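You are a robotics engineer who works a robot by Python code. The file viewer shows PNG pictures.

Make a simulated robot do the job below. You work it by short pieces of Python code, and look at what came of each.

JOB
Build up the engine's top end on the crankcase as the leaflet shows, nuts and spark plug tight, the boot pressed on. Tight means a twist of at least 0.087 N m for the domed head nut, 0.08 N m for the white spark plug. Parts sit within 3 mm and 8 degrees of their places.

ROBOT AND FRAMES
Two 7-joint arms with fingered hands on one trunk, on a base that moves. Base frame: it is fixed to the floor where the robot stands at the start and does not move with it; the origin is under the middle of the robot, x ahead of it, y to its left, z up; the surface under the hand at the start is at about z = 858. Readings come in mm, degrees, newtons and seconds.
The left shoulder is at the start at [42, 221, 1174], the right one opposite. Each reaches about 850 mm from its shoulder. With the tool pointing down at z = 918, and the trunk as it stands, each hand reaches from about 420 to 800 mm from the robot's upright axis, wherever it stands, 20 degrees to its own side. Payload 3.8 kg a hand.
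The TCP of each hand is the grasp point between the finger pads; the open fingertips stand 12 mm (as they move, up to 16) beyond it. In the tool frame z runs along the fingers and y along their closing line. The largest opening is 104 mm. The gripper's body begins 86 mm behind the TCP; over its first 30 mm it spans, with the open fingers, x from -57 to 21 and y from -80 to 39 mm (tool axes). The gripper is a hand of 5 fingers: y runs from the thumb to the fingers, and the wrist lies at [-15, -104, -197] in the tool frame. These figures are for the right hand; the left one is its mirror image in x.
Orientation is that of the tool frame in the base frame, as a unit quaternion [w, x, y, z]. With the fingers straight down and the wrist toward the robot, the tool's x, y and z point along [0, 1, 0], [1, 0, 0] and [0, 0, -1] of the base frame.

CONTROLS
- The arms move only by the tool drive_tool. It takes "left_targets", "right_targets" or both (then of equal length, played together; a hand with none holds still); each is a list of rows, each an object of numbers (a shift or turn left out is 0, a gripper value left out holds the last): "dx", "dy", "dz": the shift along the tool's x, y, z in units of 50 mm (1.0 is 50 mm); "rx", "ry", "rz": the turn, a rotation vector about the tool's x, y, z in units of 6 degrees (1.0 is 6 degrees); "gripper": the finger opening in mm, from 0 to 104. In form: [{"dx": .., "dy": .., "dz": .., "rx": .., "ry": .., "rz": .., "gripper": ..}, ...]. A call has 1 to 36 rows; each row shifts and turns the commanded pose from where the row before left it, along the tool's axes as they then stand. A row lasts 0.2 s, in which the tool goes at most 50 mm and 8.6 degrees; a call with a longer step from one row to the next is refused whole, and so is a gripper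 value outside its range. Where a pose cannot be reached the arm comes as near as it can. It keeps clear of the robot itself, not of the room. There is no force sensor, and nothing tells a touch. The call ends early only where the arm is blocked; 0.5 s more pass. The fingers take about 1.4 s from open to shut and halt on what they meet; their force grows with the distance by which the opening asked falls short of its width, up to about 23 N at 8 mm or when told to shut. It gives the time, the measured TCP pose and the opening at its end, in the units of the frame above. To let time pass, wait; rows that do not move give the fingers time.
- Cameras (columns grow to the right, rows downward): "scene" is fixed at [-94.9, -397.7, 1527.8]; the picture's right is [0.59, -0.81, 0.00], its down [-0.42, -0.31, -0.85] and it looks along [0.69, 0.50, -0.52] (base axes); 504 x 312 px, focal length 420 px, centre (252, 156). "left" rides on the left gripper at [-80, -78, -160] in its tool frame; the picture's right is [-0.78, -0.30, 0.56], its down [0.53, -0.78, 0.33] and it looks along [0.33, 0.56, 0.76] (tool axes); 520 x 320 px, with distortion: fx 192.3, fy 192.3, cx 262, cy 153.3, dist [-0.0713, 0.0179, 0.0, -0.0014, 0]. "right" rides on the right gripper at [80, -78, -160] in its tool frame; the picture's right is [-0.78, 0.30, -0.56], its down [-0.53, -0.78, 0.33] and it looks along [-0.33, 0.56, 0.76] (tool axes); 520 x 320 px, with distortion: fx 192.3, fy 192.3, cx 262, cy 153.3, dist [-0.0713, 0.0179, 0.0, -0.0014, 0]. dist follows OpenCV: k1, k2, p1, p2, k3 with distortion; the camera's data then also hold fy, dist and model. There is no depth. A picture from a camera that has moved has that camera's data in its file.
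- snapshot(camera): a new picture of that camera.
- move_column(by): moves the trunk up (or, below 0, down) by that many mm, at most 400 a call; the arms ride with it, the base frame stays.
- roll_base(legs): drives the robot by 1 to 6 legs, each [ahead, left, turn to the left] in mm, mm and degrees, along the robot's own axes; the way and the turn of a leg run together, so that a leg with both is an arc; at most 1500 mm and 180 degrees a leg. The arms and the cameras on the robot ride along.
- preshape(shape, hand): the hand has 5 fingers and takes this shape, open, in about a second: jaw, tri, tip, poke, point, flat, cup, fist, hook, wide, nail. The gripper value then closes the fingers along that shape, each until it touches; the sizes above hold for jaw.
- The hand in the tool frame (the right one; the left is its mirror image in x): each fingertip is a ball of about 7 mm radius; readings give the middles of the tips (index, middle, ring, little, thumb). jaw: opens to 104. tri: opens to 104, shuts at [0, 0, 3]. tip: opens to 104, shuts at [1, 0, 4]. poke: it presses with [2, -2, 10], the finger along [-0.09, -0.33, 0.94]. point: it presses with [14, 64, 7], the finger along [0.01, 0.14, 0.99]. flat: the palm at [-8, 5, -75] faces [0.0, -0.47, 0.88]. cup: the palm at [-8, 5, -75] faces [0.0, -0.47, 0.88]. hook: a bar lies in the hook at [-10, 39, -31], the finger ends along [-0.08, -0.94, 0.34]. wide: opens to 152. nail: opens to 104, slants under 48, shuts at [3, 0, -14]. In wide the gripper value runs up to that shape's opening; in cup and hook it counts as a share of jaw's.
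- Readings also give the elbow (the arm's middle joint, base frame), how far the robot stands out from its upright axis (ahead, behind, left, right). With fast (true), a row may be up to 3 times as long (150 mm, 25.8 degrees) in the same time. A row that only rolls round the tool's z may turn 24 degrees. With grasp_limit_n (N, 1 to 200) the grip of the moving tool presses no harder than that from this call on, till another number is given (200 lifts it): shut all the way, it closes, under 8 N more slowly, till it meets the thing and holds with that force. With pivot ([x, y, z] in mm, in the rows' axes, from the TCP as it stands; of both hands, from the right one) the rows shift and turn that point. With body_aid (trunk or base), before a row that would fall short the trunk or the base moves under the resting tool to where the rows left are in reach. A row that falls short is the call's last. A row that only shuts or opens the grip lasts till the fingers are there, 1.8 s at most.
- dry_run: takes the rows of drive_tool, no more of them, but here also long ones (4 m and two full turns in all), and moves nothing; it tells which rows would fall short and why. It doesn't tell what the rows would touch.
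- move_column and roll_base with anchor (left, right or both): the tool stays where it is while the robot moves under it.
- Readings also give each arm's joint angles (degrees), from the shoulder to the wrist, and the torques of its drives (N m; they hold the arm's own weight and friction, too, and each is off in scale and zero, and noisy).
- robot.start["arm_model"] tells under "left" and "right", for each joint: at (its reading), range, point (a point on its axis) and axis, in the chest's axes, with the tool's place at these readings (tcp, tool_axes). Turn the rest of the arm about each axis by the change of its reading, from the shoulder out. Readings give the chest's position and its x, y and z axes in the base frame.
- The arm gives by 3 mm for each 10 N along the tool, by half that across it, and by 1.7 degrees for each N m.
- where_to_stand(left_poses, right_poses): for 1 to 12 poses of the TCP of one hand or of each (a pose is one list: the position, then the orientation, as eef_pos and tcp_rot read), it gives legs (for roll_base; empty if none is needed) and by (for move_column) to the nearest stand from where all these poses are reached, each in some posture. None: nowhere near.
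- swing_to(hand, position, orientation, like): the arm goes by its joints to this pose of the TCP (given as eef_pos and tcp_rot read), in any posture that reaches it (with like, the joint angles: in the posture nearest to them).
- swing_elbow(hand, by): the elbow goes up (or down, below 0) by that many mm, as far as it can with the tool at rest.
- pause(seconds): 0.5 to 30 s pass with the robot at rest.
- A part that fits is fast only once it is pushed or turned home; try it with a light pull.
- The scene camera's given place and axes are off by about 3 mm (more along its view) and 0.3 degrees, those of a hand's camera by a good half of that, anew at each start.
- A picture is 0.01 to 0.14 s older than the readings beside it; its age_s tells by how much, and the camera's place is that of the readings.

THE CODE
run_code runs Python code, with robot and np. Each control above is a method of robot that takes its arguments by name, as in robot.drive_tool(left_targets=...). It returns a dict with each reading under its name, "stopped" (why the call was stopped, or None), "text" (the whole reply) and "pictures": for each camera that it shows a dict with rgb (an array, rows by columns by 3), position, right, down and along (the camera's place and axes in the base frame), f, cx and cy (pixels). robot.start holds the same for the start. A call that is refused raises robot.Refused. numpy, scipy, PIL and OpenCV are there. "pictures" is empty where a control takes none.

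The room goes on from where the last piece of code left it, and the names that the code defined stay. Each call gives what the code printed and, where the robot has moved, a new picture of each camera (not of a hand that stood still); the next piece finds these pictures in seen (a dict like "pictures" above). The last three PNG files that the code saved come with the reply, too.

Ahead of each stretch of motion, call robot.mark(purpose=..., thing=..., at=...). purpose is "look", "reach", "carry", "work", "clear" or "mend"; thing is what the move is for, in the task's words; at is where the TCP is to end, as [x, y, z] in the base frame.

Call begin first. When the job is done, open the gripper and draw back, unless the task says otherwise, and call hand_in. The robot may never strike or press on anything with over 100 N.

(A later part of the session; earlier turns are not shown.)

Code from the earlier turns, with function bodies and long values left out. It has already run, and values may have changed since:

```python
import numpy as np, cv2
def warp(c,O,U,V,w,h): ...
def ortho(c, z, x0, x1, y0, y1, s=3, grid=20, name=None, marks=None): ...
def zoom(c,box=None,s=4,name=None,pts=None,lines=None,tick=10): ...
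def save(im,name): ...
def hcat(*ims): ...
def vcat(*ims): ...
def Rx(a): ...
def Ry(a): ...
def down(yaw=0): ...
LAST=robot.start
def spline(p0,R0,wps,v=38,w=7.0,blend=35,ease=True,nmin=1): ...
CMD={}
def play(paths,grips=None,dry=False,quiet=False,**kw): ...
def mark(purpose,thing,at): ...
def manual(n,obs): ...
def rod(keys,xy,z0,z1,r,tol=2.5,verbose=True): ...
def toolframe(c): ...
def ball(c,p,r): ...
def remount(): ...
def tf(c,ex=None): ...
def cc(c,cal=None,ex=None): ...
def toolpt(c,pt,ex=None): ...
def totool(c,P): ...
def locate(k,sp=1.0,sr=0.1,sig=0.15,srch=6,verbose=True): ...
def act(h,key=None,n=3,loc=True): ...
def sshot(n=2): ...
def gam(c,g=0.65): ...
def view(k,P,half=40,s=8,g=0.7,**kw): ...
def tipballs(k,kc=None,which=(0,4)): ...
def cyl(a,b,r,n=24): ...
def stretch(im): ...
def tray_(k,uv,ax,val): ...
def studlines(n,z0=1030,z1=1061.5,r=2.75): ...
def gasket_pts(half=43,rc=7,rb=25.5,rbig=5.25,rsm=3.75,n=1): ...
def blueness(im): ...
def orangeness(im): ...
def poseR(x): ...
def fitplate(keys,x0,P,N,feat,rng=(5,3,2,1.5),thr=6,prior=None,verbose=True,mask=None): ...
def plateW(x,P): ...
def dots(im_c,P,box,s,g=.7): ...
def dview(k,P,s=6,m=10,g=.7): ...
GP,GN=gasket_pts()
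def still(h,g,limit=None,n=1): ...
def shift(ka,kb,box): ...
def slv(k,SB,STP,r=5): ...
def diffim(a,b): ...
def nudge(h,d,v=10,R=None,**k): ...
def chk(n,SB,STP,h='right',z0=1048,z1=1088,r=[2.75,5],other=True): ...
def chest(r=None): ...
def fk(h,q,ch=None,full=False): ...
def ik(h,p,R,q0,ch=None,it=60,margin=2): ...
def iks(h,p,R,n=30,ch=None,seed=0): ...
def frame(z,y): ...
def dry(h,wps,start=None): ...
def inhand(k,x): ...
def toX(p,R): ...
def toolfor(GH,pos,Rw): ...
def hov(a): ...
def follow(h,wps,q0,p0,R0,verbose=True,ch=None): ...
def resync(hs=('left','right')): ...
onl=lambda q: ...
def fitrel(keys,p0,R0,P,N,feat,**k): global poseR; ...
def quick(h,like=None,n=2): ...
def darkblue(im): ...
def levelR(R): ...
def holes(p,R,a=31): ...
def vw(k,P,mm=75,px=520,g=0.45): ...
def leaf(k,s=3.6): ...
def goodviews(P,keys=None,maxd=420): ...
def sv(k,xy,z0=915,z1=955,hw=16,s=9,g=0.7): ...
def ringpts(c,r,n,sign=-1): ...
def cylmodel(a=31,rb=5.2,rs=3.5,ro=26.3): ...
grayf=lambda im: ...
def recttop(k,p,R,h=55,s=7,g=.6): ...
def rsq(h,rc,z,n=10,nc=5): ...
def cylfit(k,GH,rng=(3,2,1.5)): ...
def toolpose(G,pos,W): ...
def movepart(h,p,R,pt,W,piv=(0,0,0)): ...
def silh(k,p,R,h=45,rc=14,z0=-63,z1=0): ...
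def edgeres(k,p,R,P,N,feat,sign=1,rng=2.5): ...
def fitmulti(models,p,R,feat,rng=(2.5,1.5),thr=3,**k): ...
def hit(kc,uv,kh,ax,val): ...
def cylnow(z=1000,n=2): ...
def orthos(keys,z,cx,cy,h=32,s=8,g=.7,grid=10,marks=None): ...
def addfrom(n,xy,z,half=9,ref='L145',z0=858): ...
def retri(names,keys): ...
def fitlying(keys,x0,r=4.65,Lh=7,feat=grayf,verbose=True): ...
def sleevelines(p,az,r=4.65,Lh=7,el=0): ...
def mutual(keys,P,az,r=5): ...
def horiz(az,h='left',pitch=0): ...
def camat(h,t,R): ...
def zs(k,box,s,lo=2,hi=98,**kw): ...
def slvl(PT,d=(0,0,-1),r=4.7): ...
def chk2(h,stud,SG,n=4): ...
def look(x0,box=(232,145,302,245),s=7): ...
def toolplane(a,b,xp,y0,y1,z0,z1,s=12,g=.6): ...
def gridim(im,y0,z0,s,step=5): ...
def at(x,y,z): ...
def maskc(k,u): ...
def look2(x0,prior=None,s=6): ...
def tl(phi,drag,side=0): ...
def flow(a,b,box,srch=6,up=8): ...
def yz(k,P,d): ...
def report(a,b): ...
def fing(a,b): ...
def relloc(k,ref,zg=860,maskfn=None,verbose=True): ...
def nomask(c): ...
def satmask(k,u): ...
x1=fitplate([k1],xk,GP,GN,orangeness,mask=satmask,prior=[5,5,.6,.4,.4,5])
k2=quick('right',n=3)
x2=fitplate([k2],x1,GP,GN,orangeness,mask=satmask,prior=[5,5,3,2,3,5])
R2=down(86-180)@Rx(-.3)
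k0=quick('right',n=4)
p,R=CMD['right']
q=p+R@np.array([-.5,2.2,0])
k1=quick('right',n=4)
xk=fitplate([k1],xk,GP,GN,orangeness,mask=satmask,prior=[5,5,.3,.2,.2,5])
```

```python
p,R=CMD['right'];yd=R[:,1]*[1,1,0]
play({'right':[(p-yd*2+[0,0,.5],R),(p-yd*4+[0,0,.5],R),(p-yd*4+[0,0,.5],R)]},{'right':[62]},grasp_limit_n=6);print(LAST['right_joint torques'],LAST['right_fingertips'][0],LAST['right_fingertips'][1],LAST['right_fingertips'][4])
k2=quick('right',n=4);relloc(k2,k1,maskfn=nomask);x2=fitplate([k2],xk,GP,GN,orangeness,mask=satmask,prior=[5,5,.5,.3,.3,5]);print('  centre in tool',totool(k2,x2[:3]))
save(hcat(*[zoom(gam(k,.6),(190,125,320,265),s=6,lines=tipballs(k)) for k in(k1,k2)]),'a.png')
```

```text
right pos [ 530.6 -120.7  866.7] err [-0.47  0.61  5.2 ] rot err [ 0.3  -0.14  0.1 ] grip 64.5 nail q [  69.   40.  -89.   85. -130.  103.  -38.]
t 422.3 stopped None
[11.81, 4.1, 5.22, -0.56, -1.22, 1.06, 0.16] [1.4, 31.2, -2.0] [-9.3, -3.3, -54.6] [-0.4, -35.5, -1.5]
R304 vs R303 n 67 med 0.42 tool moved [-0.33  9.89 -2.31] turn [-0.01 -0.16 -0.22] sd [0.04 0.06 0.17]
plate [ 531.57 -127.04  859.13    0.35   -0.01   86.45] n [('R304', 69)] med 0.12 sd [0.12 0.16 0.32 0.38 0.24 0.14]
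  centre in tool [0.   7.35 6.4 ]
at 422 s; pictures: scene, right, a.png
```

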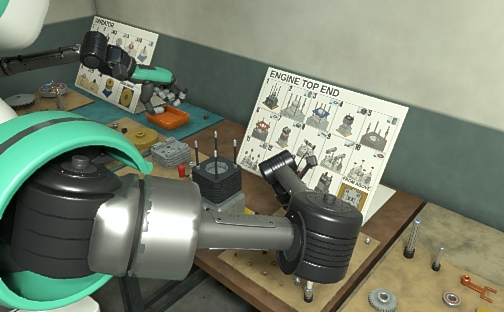

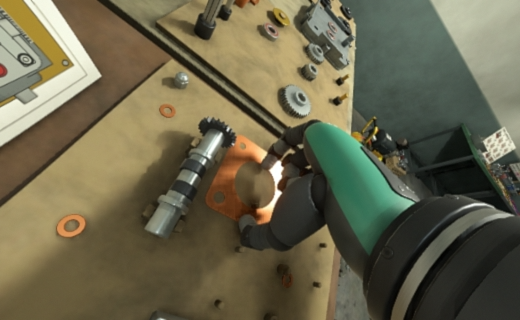

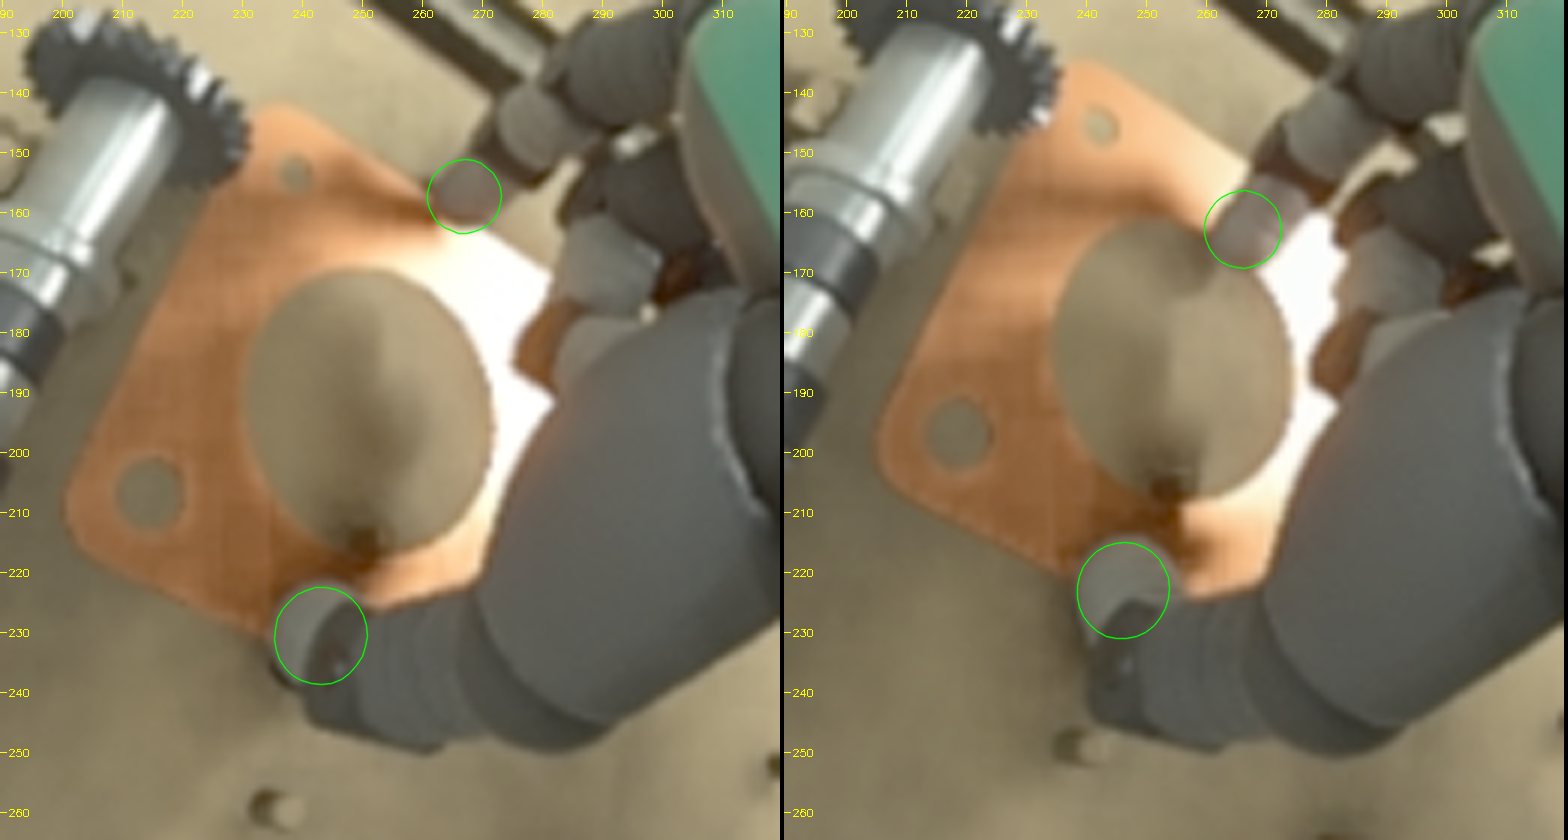

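```python
p,R=CMD['right'];q=np.array([p[0]-.3,-125.9,861.3])
play({'right':[(p+[0,-1,2.5],R),(np.array([q[0],q[1],865]),R),(np.array([q[0],q[1],863]),R),(q,R)]},{'right':[67.5]},grasp_limit_n=200);print(LAST['right_joint torques'],LAST['right_fingertips'][0],LAST['right_fingertips'][4])
k3=quick('right',n=4);relloc(k3,k1,maskfn=nomask);xk=fitplate([k3],xk,GP,GN,orangeness,mask=satmask,prior=[5,5,.3,.2,.2,5]);print('  centre in tool',totool(k3,xk[:3]))
save(hcat(*[zoom(gam(k,.5),(225,135,295,250),s=8,lines=tipballs(k)) for k in(k1,k3)]),'a.png')
```

```text
right pos [ 531.2 -129.1  866.8] err [ 0.43 -3.2   5.5 ] rot err [ 0.06 -0.24 -0.24] grip 66.7 nail q [  69.   41.  -89.   85. -130.  103.  -39.]
t 423.6 stopped None
[10.42, 1.27, 5.38, 0.88, 0.06, 0.45, -0.16] [-0.9, 40.9, 1.5] [-1.1, -42.4, -0.1]
R305 vs R303 n 67 med 0.12 tool moved [-0.16 -0.44 -1.69] turn [-0.13 -0.26  0.14] sd [0.02 0.03 0.09]
plate [ 531.56 -128.17  858.82   -0.08   -0.15   86.1 ] n [('R305', 70)] med 0.20 sd [0.1  0.12 0.26 0.2  0.18 0.14]
  centre in tool [-0.82 -1.83  7.33]
at 424 s; pictures: scene, right, a.png
```

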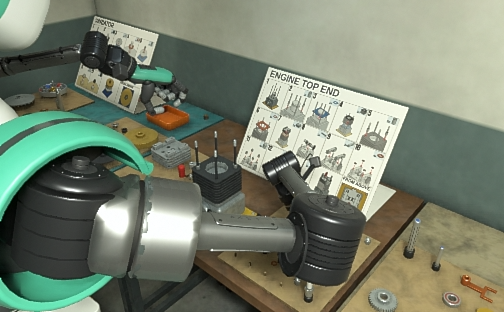

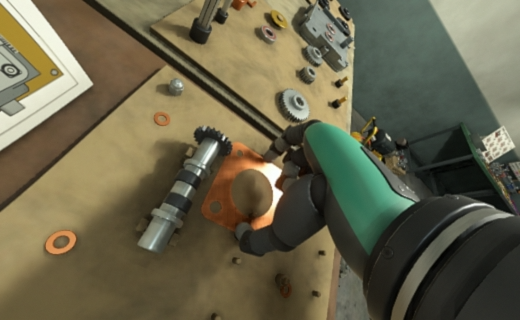

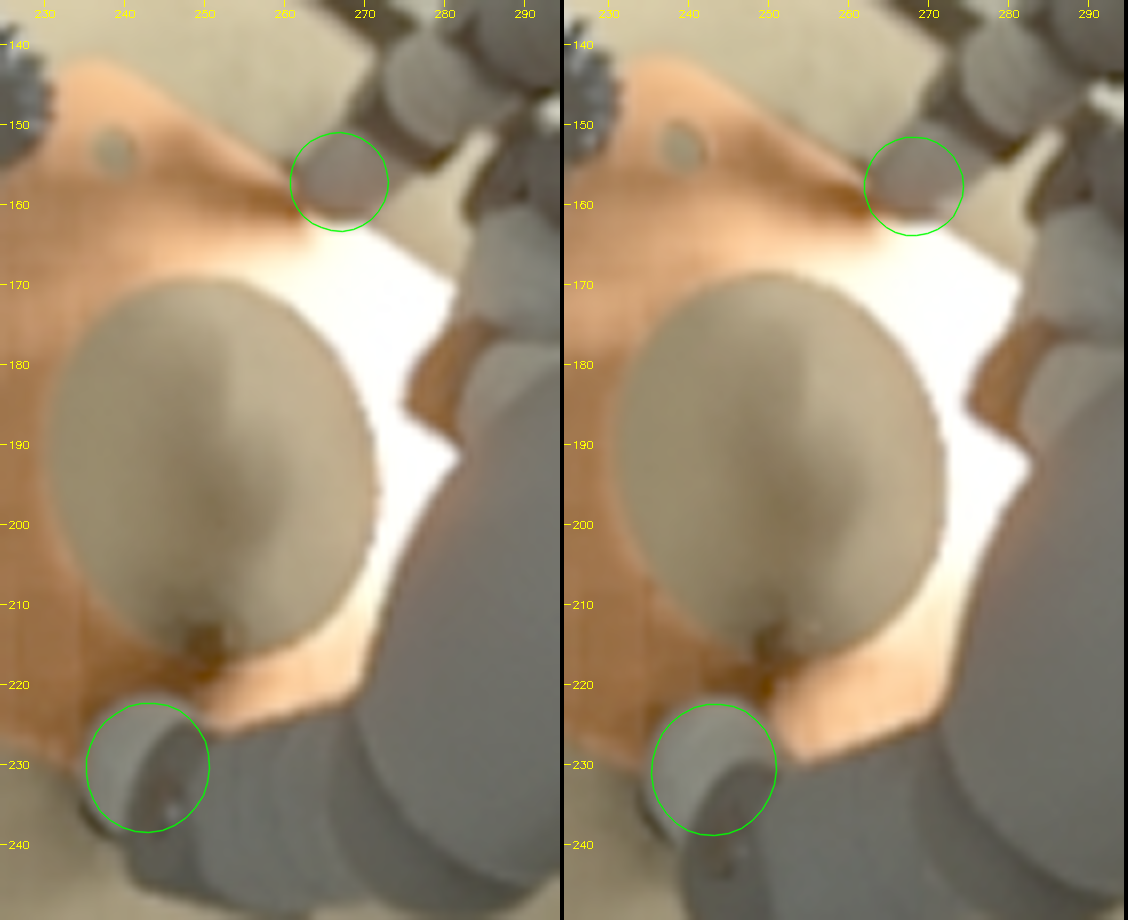

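```python
p,R=CMD['right']
play({'right':[(p+[0,.5,-1.2],R),(p+[0,1,-2],R)]},{'right':[0]},grasp_limit_n=5);print(LAST['right_joint torques'],LAST['right_fingertips'][0],LAST['right_fingertips'][1],LAST['right_fingertips'][4])
k4=quick('right',n=1);relloc(k4,k1,maskfn=nomask);x2=fitplate([k4],xk,GP,GN,orangeness,mask=satmask,prior=[5,5,.5,.3,.3,5]);print('  centre in tool',totool(k4,x2[:3]))
save(hcat(*[zoom(gam(k,.5),(225,135,295,250),s=8,lines=tipballs(k)) for k in(k3,k4)]),'a.png')
```

```text
right pos [ 530.9 -125.6  866.3] err [ 0.13 -0.7   7.  ] rot err [-0.28 -0.23 -0.01] grip 64.5 nail q [  69.   40.  -90.   85. -130.  103.  -39.]
t 424.5 stopped None
[10.36, 5.04, 4.91, -1.15, -0.89, 0.97, 0.09] [0.7, 35.4, -1.3] [-9.4, -4.3, -49.9] [-0.2, -40.0, -2.0]
R306 vs R303 n 67 med 0.27 tool moved [-0.82  3.54 -2.43] turn [-0.64 -0.09 -0.1 ] sd [0.03 0.05 0.15]
plate [ 531.24 -127.69  858.36   -0.15   -0.21   86.04] n [('R306', 74)] med 0.24 sd [0.13 0.14 0.34 0.28 0.23 0.14]
  centre in tool [-0.25  1.57  7.07]
at 424 s; pictures: scene, right, a.png
```

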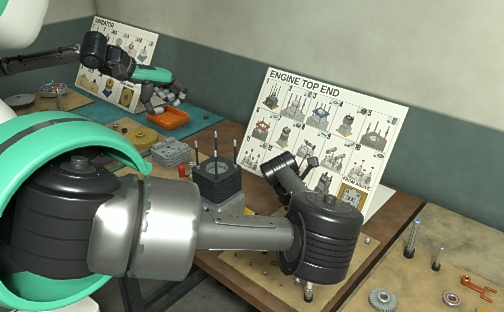

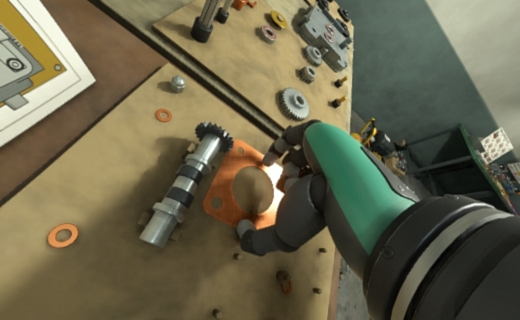

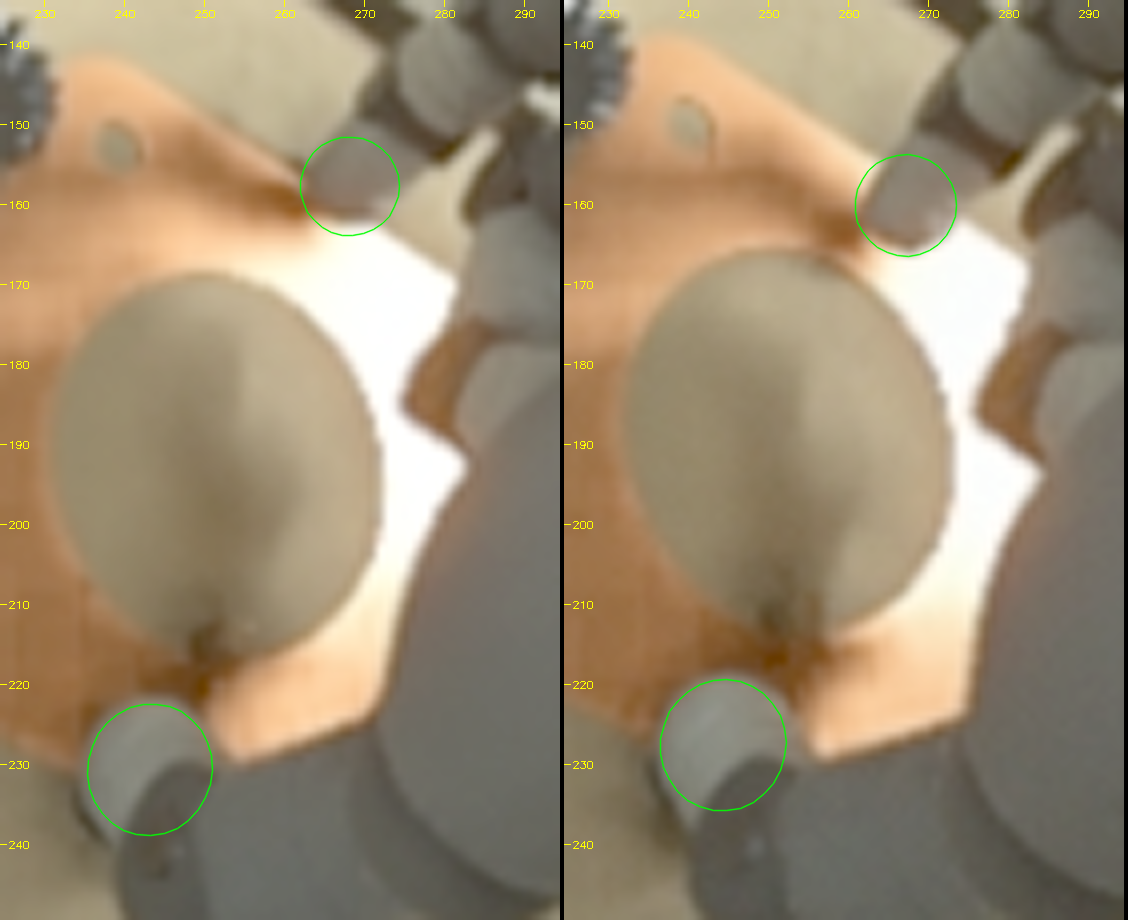

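```python
p,R=CMD['right'];R2=down(86-180)@Rx(.3);q=np.array([p[0]-.2,-126.8,861.5]);yd=R2[:,1]*[1,1,0]
mark('mend','orange gasket',q-yd*10)
ps=[(p+[0,0,5],R),(np.array([q[0],q[1],867]),R2),(np.array([q[0],q[1],866]),R2),(np.array([q[0],q[1],863]),R2),(q,R2),(q-yd*3,R2),(q-yd*6.5,R2),(q-yd*10,R2)]
play({'right':ps},{'right':[68.5]},grasp_limit_n=200);print(LAST['right_joint torques'],LAST['right_fingertips'][0],LAST['right_fingertips'][4])
k5=quick('right',n=3);relloc(k5,k1,maskfn=nomask)
for dy in(0,5):
    xk5=fitplate([k5],xk+[0,dy,0,0,0,0],GP,GN,orangeness,mask=satmask,prior=[5,5,.3,.2,.2,5]);print('  centre in tool',totool(k5,xk5[:3]))
save(hcat(*[zoom(gam(k,.5),(225,135,295,250),s=8,lines=tipballs(k)) for k in(k3,k5)]),'a.png')
```

```text
right pos [ 531.1 -121.4  866.4] err [-0.17 -4.58  4.9 ] rot err [-0.3  -0.09 -0.24] grip 69.2 nail q [  69.   40.  -89.   85. -130.  104.  -38.]
t 426.6 stopped None
[10.04, 0.25, 5.42, 2.4, 0.61, -0.49, -0.18] [0.5, 43.5, 1.0] [-0.9, -40.3, 0.1]
R307 vs R303 n 67 med 0.32 tool moved [-0.27  8.19 -0.57] turn [ 0.02 -0.19  0.07] sd [0.04 0.07 0.18]
plate [ 531.97 -123.39  858.85   -0.     -0.13   85.38] n [('R307', 69)] med 0.20 sd [0.1  0.12 0.24 0.2  0.17 0.14]
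  centre in tool [-0.03  2.    8.42]
plate [ 531.97 -123.39  858.85   -0.     -0.13   85.39] n [('R307', 69)] med 0.19 sd [0.1  0.12 0.24 0.21 0.17 0.14]
  centre in tool [-0.03  2.    8.42]
at 427 s; pictures: scene, right, a.png
```

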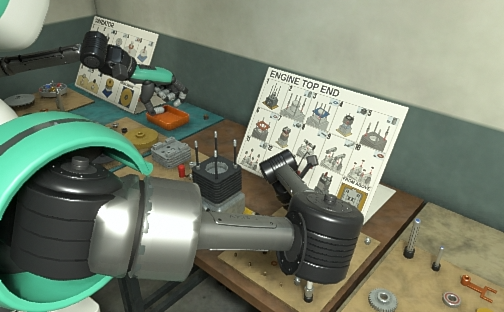

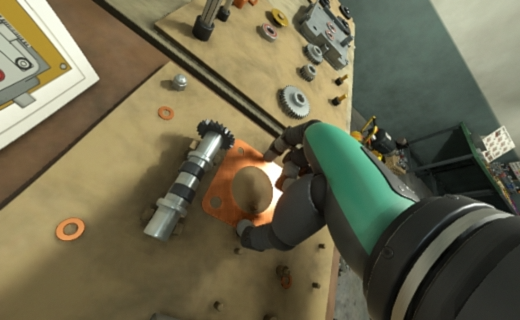

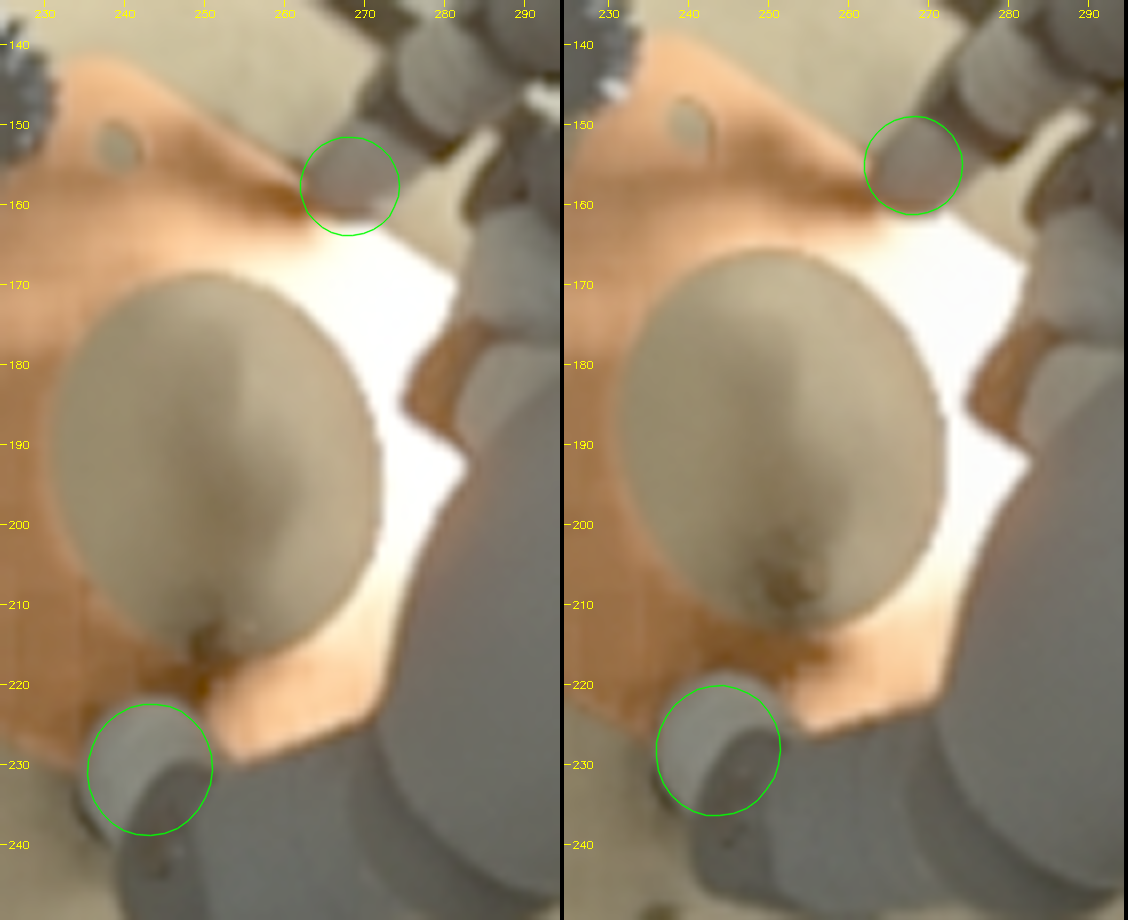

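```python
p,R=CMD['right']
play({'right':[(p+[0,-.7,-1.8],R),(p+[0,-1.2,-2.8],R)]},{'right':[0]},grasp_limit_n=5);print(LAST['right_joint torques'],LAST['right_fingertips'][0],LAST['right_fingertips'][1],LAST['right_fingertips'][4])
k6=quick('right',n=1);relloc(k6,k1,maskfn=nomask);x2=fitplate([k6],xk5,GP,GN,orangeness,mask=satmask,prior=[5,5,1,.5,.5,5]);print('  centre in tool',totool(k6,x2[:3]))
save(hcat(*[zoom(gam(k,.5),(225,135,295,250),s=8,lines=tipballs(k)) for k in(k5,k6)]),'a.png')
```

```text
right pos [ 532.6 -120.6  866.5] err [ 1.33 -2.58  7.8 ] rot err [-1.23 -0.29 -0.24] grip 56.1 nail q [  69.   40.  -90.   84. -130.  104.  -38.]
t 427.7 stopped None
[8.96, 0.88, 4.5, 0.89, 0.44, -0.78, -0.07] [-1.7, 43.9, 1.3] [-9.0, -4.3, -46.3] [1.6, -30.0, -14.0]
R308 vs R303 n 67 med 0.46 tool moved [ 0.38 10.06 -2.16] turn [-0.97  0.04  0.05] sd [0.05 0.07 0.18]
plate [ 532.31 -121.83  859.76    0.18   -0.35   85.03] n [('R308', 66)] med 0.17 sd [0.16 0.21 0.47 0.42 0.32 0.16]
  centre in tool [-0.33  2.22  5.96]
at 428 s; pictures: scene, right, a.png
```

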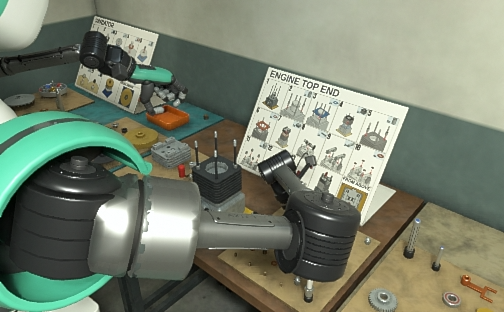

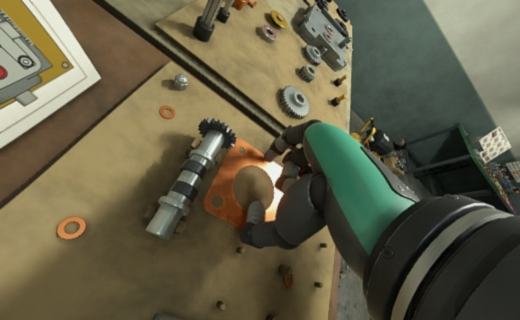

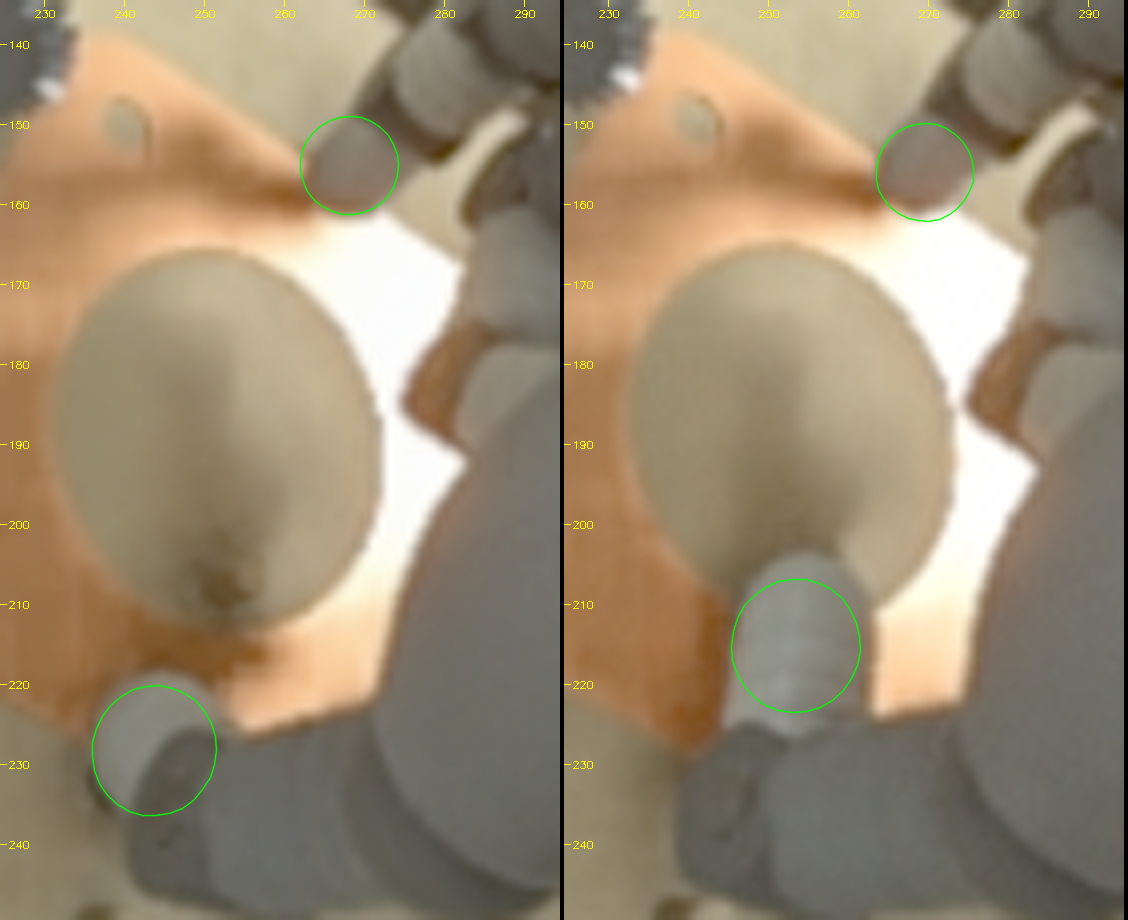

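```python
save(vcat(hcat(zoom(gam('R277',.6),(170,260,300,320),s=6),zoom(gam('R281',.6),(180,262,310,320),s=6)),hcat(ortho(gam('R277',.6),871,495,600,-30,35,s=6,grid=10),ortho(gam('R223',.6),871,495,600,-30,35,s=6,grid=10),ortho(gam('R207',.6),871,495,600,-30,35,s=6,grid=10))),'a.png')
save(hcat(ortho(gam('R291',.6),857.5,440,660,-330,-150,s=4),ortho(gam('R277',.6),857.5,440,660,-330,-150,s=4)),'b.png')
print(goodviews((545,0,868)))
```

```text
[('R1', 318), ('R6', 266), ('R8', 266), ('R10', 238), ('R12', 220), ('R14', 220), ('R15', 242), ('R17', 242), ('R23', 278), ('R25', 260), ('R26', 261), ('R27', 260), ('R28', 260), ('R29', 266), ('R30', 267), ('R31', 275), ('R32', 275), ('R39', 207), ('R42', 178), ('R43', 178), ('R44', 199), ('R54', 376), ('R58', 218), ('R62', 228), ('L75', 331), ('L78', 309), ('L85', 368), ('R96', 399), ('R119', 383), ('R140', 402), ('R143', 402), ('R155', 403), ('R157', 403), ('L158', 415), ('R159', 403), ('L160', 409), ('L161', 393), ('R162', 402), ('L163', 390), ('R164', 403), ('L165', 390), ('R166', 403), ('R168', 405), ('L169', 401), ('R170', 404), ('L171', 402), ('R172', 404), ('L173', 387), ('R174', 404), ('L175', 387), ('R176', 402), ('L177', 388), ('R178', 403), ('L179', 390), ('R180', 403), ('L181', 393), ('R182', 404), ('L183', 389), ('R184', 402), ('L185', 390), ('R186', 403), ('L187', 393), ('R188', 403), ('L189', 391), ('R190', 402), ('L191', 391), ('R192', 403), ('L193', 390), ('R194', 403), ('L195', 389), ('R196', 403), ('L197', 388), ('R199', 403), ('R203', 404), ('R207', 403), ('R209', 403), ('R211', 404), ('R220', 413), ('R223', 413), ('R225', 412), ('R227', 412), ('R229', 412), ('R230', 412), ('R243', 297), ('R277', 176), ('R278', 169), ('R279', 192), ('R280', 192), ('R281', 169), ('R283', 167), ('R284', 167), ('R285', 170)]
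at 428 s; pictures: a.png, b.png
```

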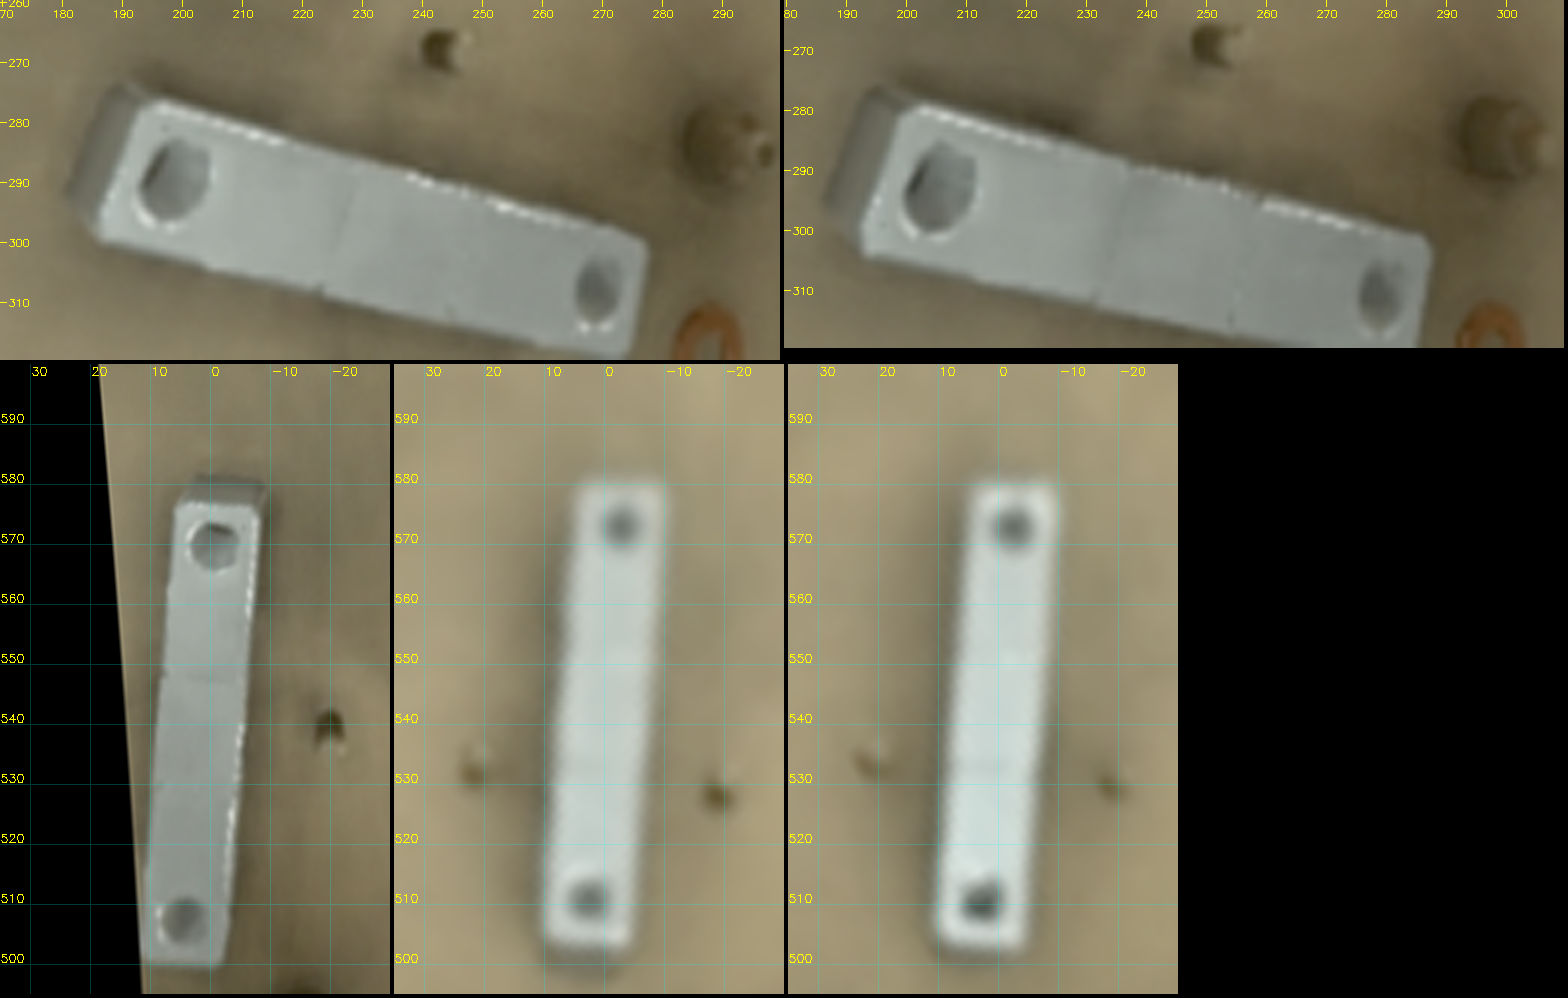

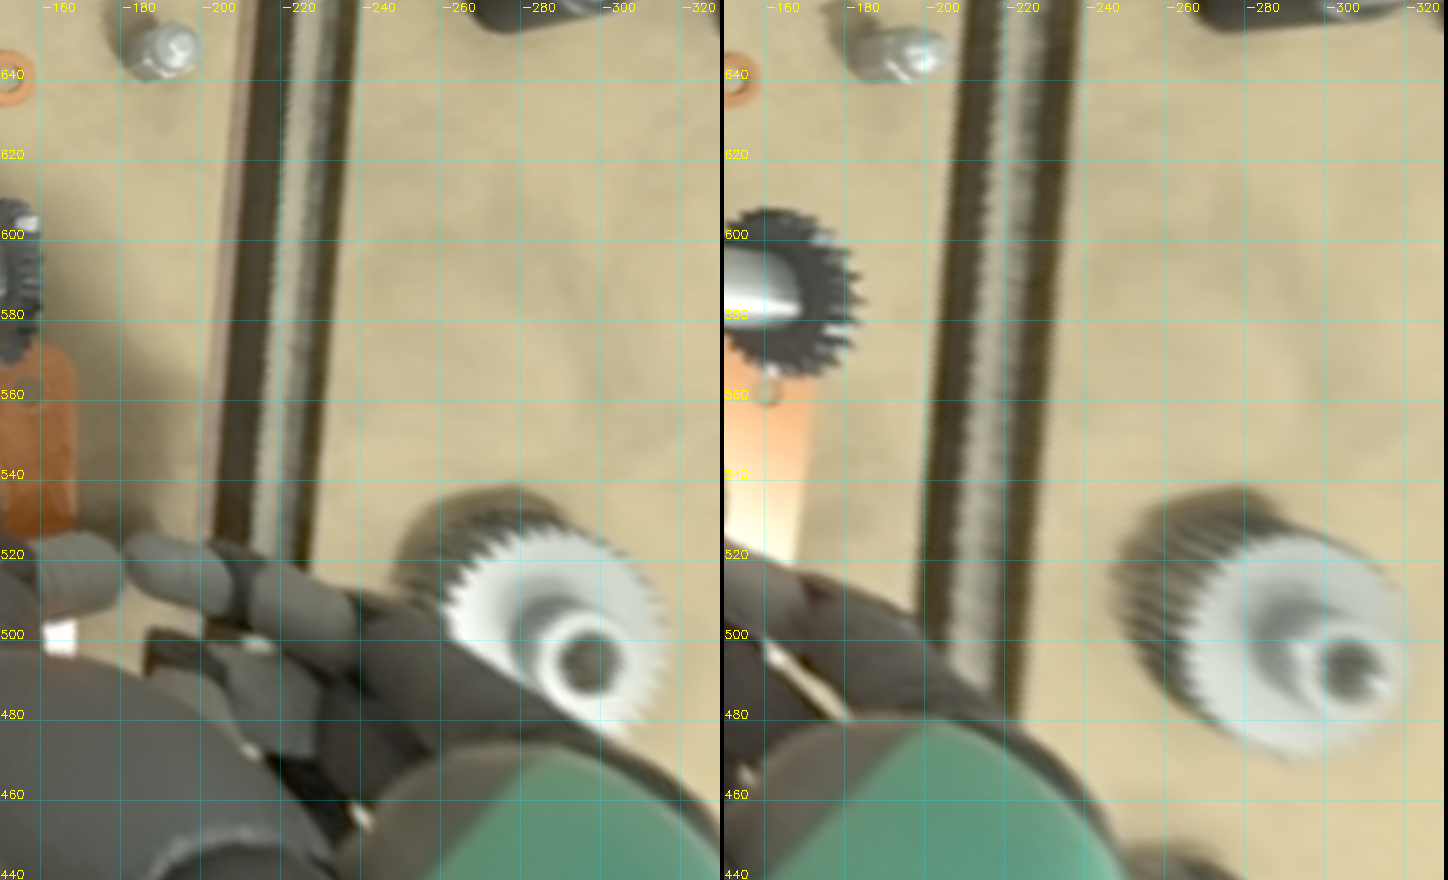

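```python
def vplane(k,a,b,z0,z1,s=8,g=.6):
    a=np.array([*a,z1],float);d=np.array([*b,z1],float)-a;L=np.linalg.norm(d);im=warp(gam(k,g),a,d/L/s,[0,0,-1/s],int(L*s),int((z1-z0)*s)).copy()
    for z in range(int(np.ceil(z0/5)*5),int(z1),5):
        v=int((z1-z)*s);cv2.line(im,(0,v),(8,v),(255,255,0),1);cv2.putText(im,str(z),(10,v+4),0,.35,(255,255,0),1)
    return im
ims=[vplane(k,(495,-2.5),(595,-11),845,890) for k in('R42','R39','R58','R243')]+[vplane(k,(495,11.5),(595,3),845,890) for k in('L75','L78')]
for k in('R42','R39','R58','R243','L75','L78'): print(k,cc(k)['position'])
save(vcat(hcat(*ims[:2]),hcat(*ims[2:4]),hcat(*ims[4:])),'a.png')
L=leaf('R243');print(L.shape);save(L,'b.png')
```

```text
R42 [ 482.01   39.45 1029.73]
R39 [ 487.89   36.19 1063.62]
R58 [ 509.62  -99.6  1058.94]
R243 [ 479.97  -32.94 1155.81]
L75 [ 386.25  210.3  1069.11]
L78 [ 386.75  205.19 1036.06]
(1080, 1530, 3)
at 428 s; pictures: a.png, b.png
```

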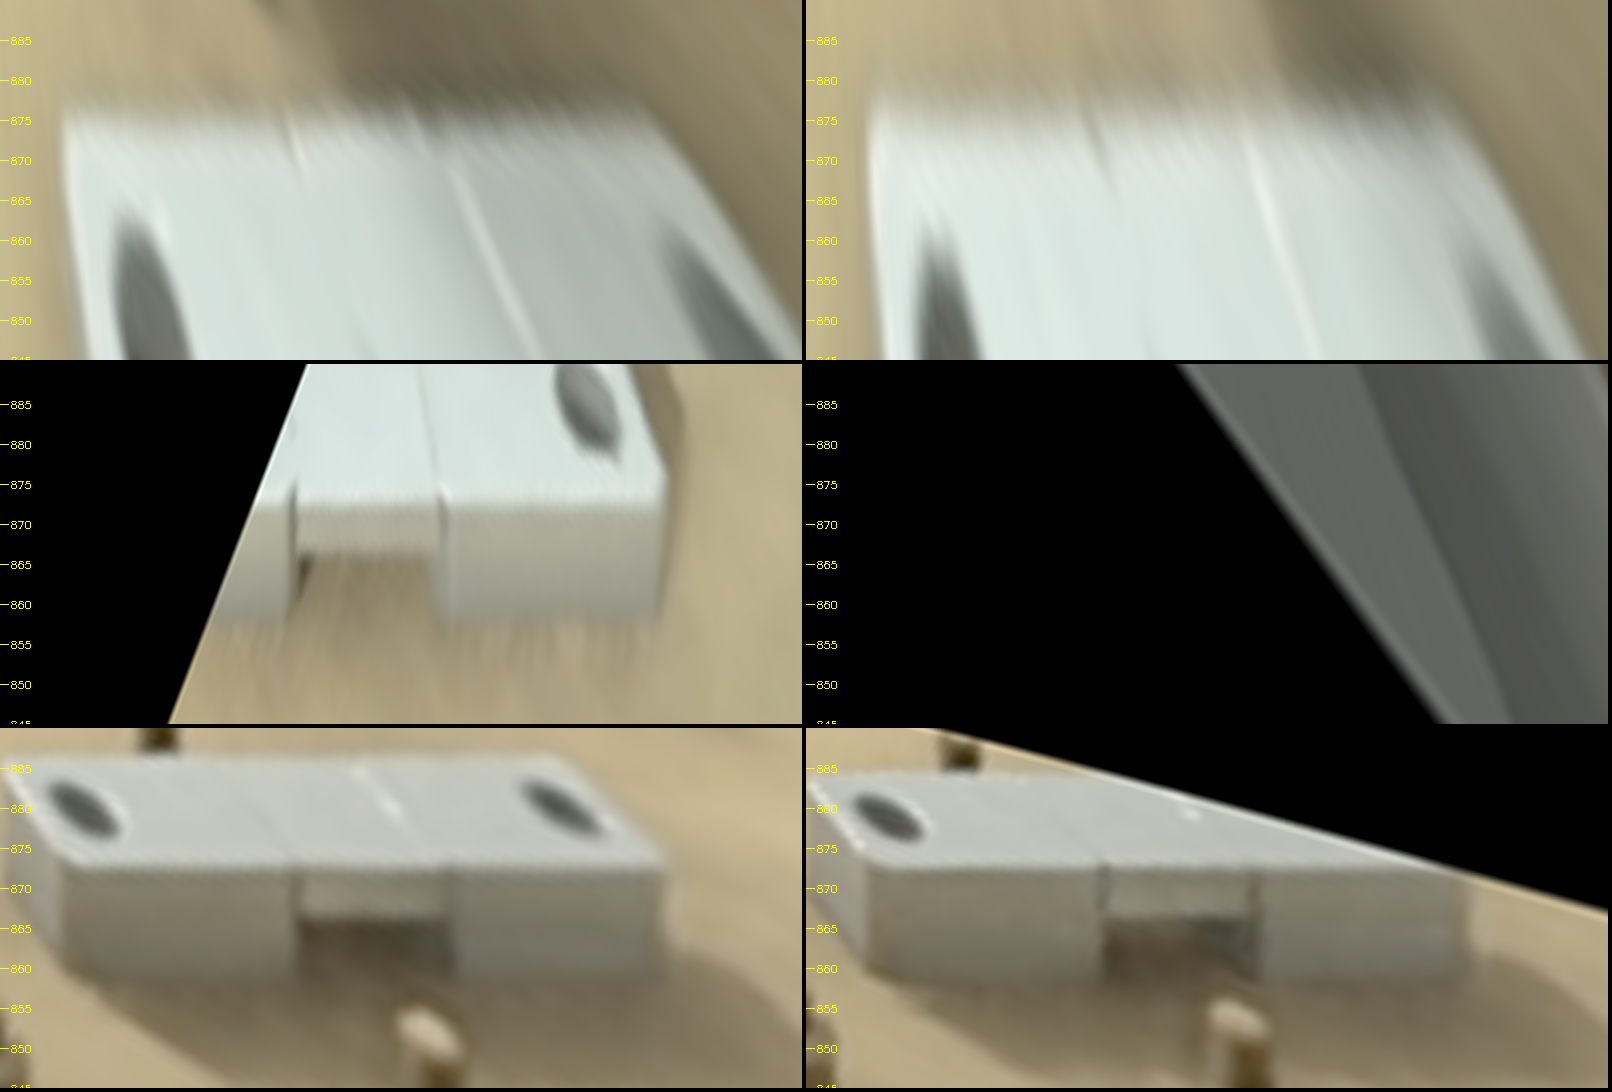

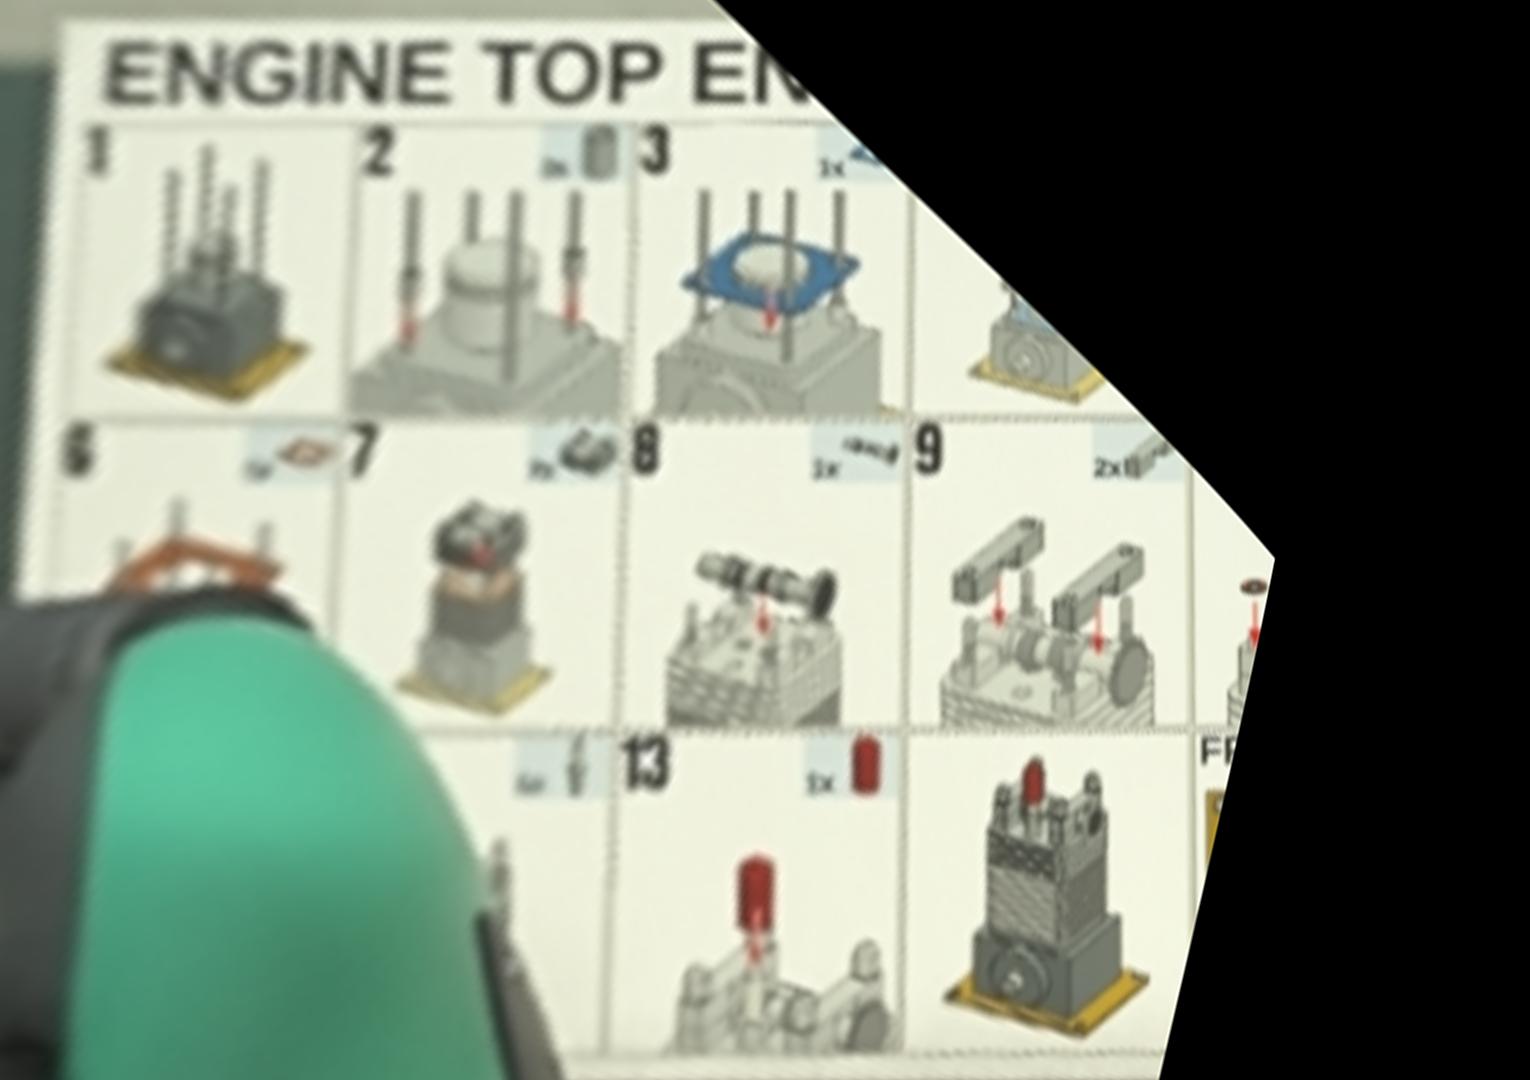

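```python
p,R=CMD['right'];R2=down(85-180)@Rx(-.3);q=np.array([530.8,-119.8,863.])
e=q+[-10.5,7,0];mark('mend','orange gasket',e)
ps=[(np.array([q[0],q[1],866]),R2),(np.array([q[0],q[1],871]),R2),(np.array([q[0],q[1],871]),R2),(np.array([q[0],q[1],870]),R2),(np.array([q[0],q[1],866]),R2),(q,R2)]+spline(q,R2,[(e,R2)],v=4.5,ease=False)+[(e+[1.5,-1,6],R2),(e+[2,-1,18],R2)]
play({'right':ps},{'right':[70.5]},grasp_limit_n=200)
kr=quick('right',n=3);x2=fitplate([kr],[525,-117,859.3,0,0,85],GP,GN,orangeness,mask=satmask,prior=[5,5,.5,.3,.3,5]);print('  centre in tool',totool(kr,x2[:3]))
save(hcat(dview(kr,plateW(x2,GP),s=6,m=25,g=.6),ortho(gam(kr,.6),858,450,620,-190,-40,s=5)),'a.png')
```

```text
right pos [ 521.2 -116.9  884.8] err [-1.1 -3.1  3.8] rot err [-0.16 -0.12 -0.04] grip 71.0 nail q [  68.   41.  -87.   89. -130.  108.  -37.]
t 431.5 stopped None
plate [ 531.3  -118.69  859.73   -0.08    0.07   84.25] n [('R309', 86)] med 0.20 sd [0.1  0.12 0.3  0.25 0.23 0.13]
  centre in tool [10.12  0.65 25.12]
at 432 s; pictures: scene, right, a.png
```

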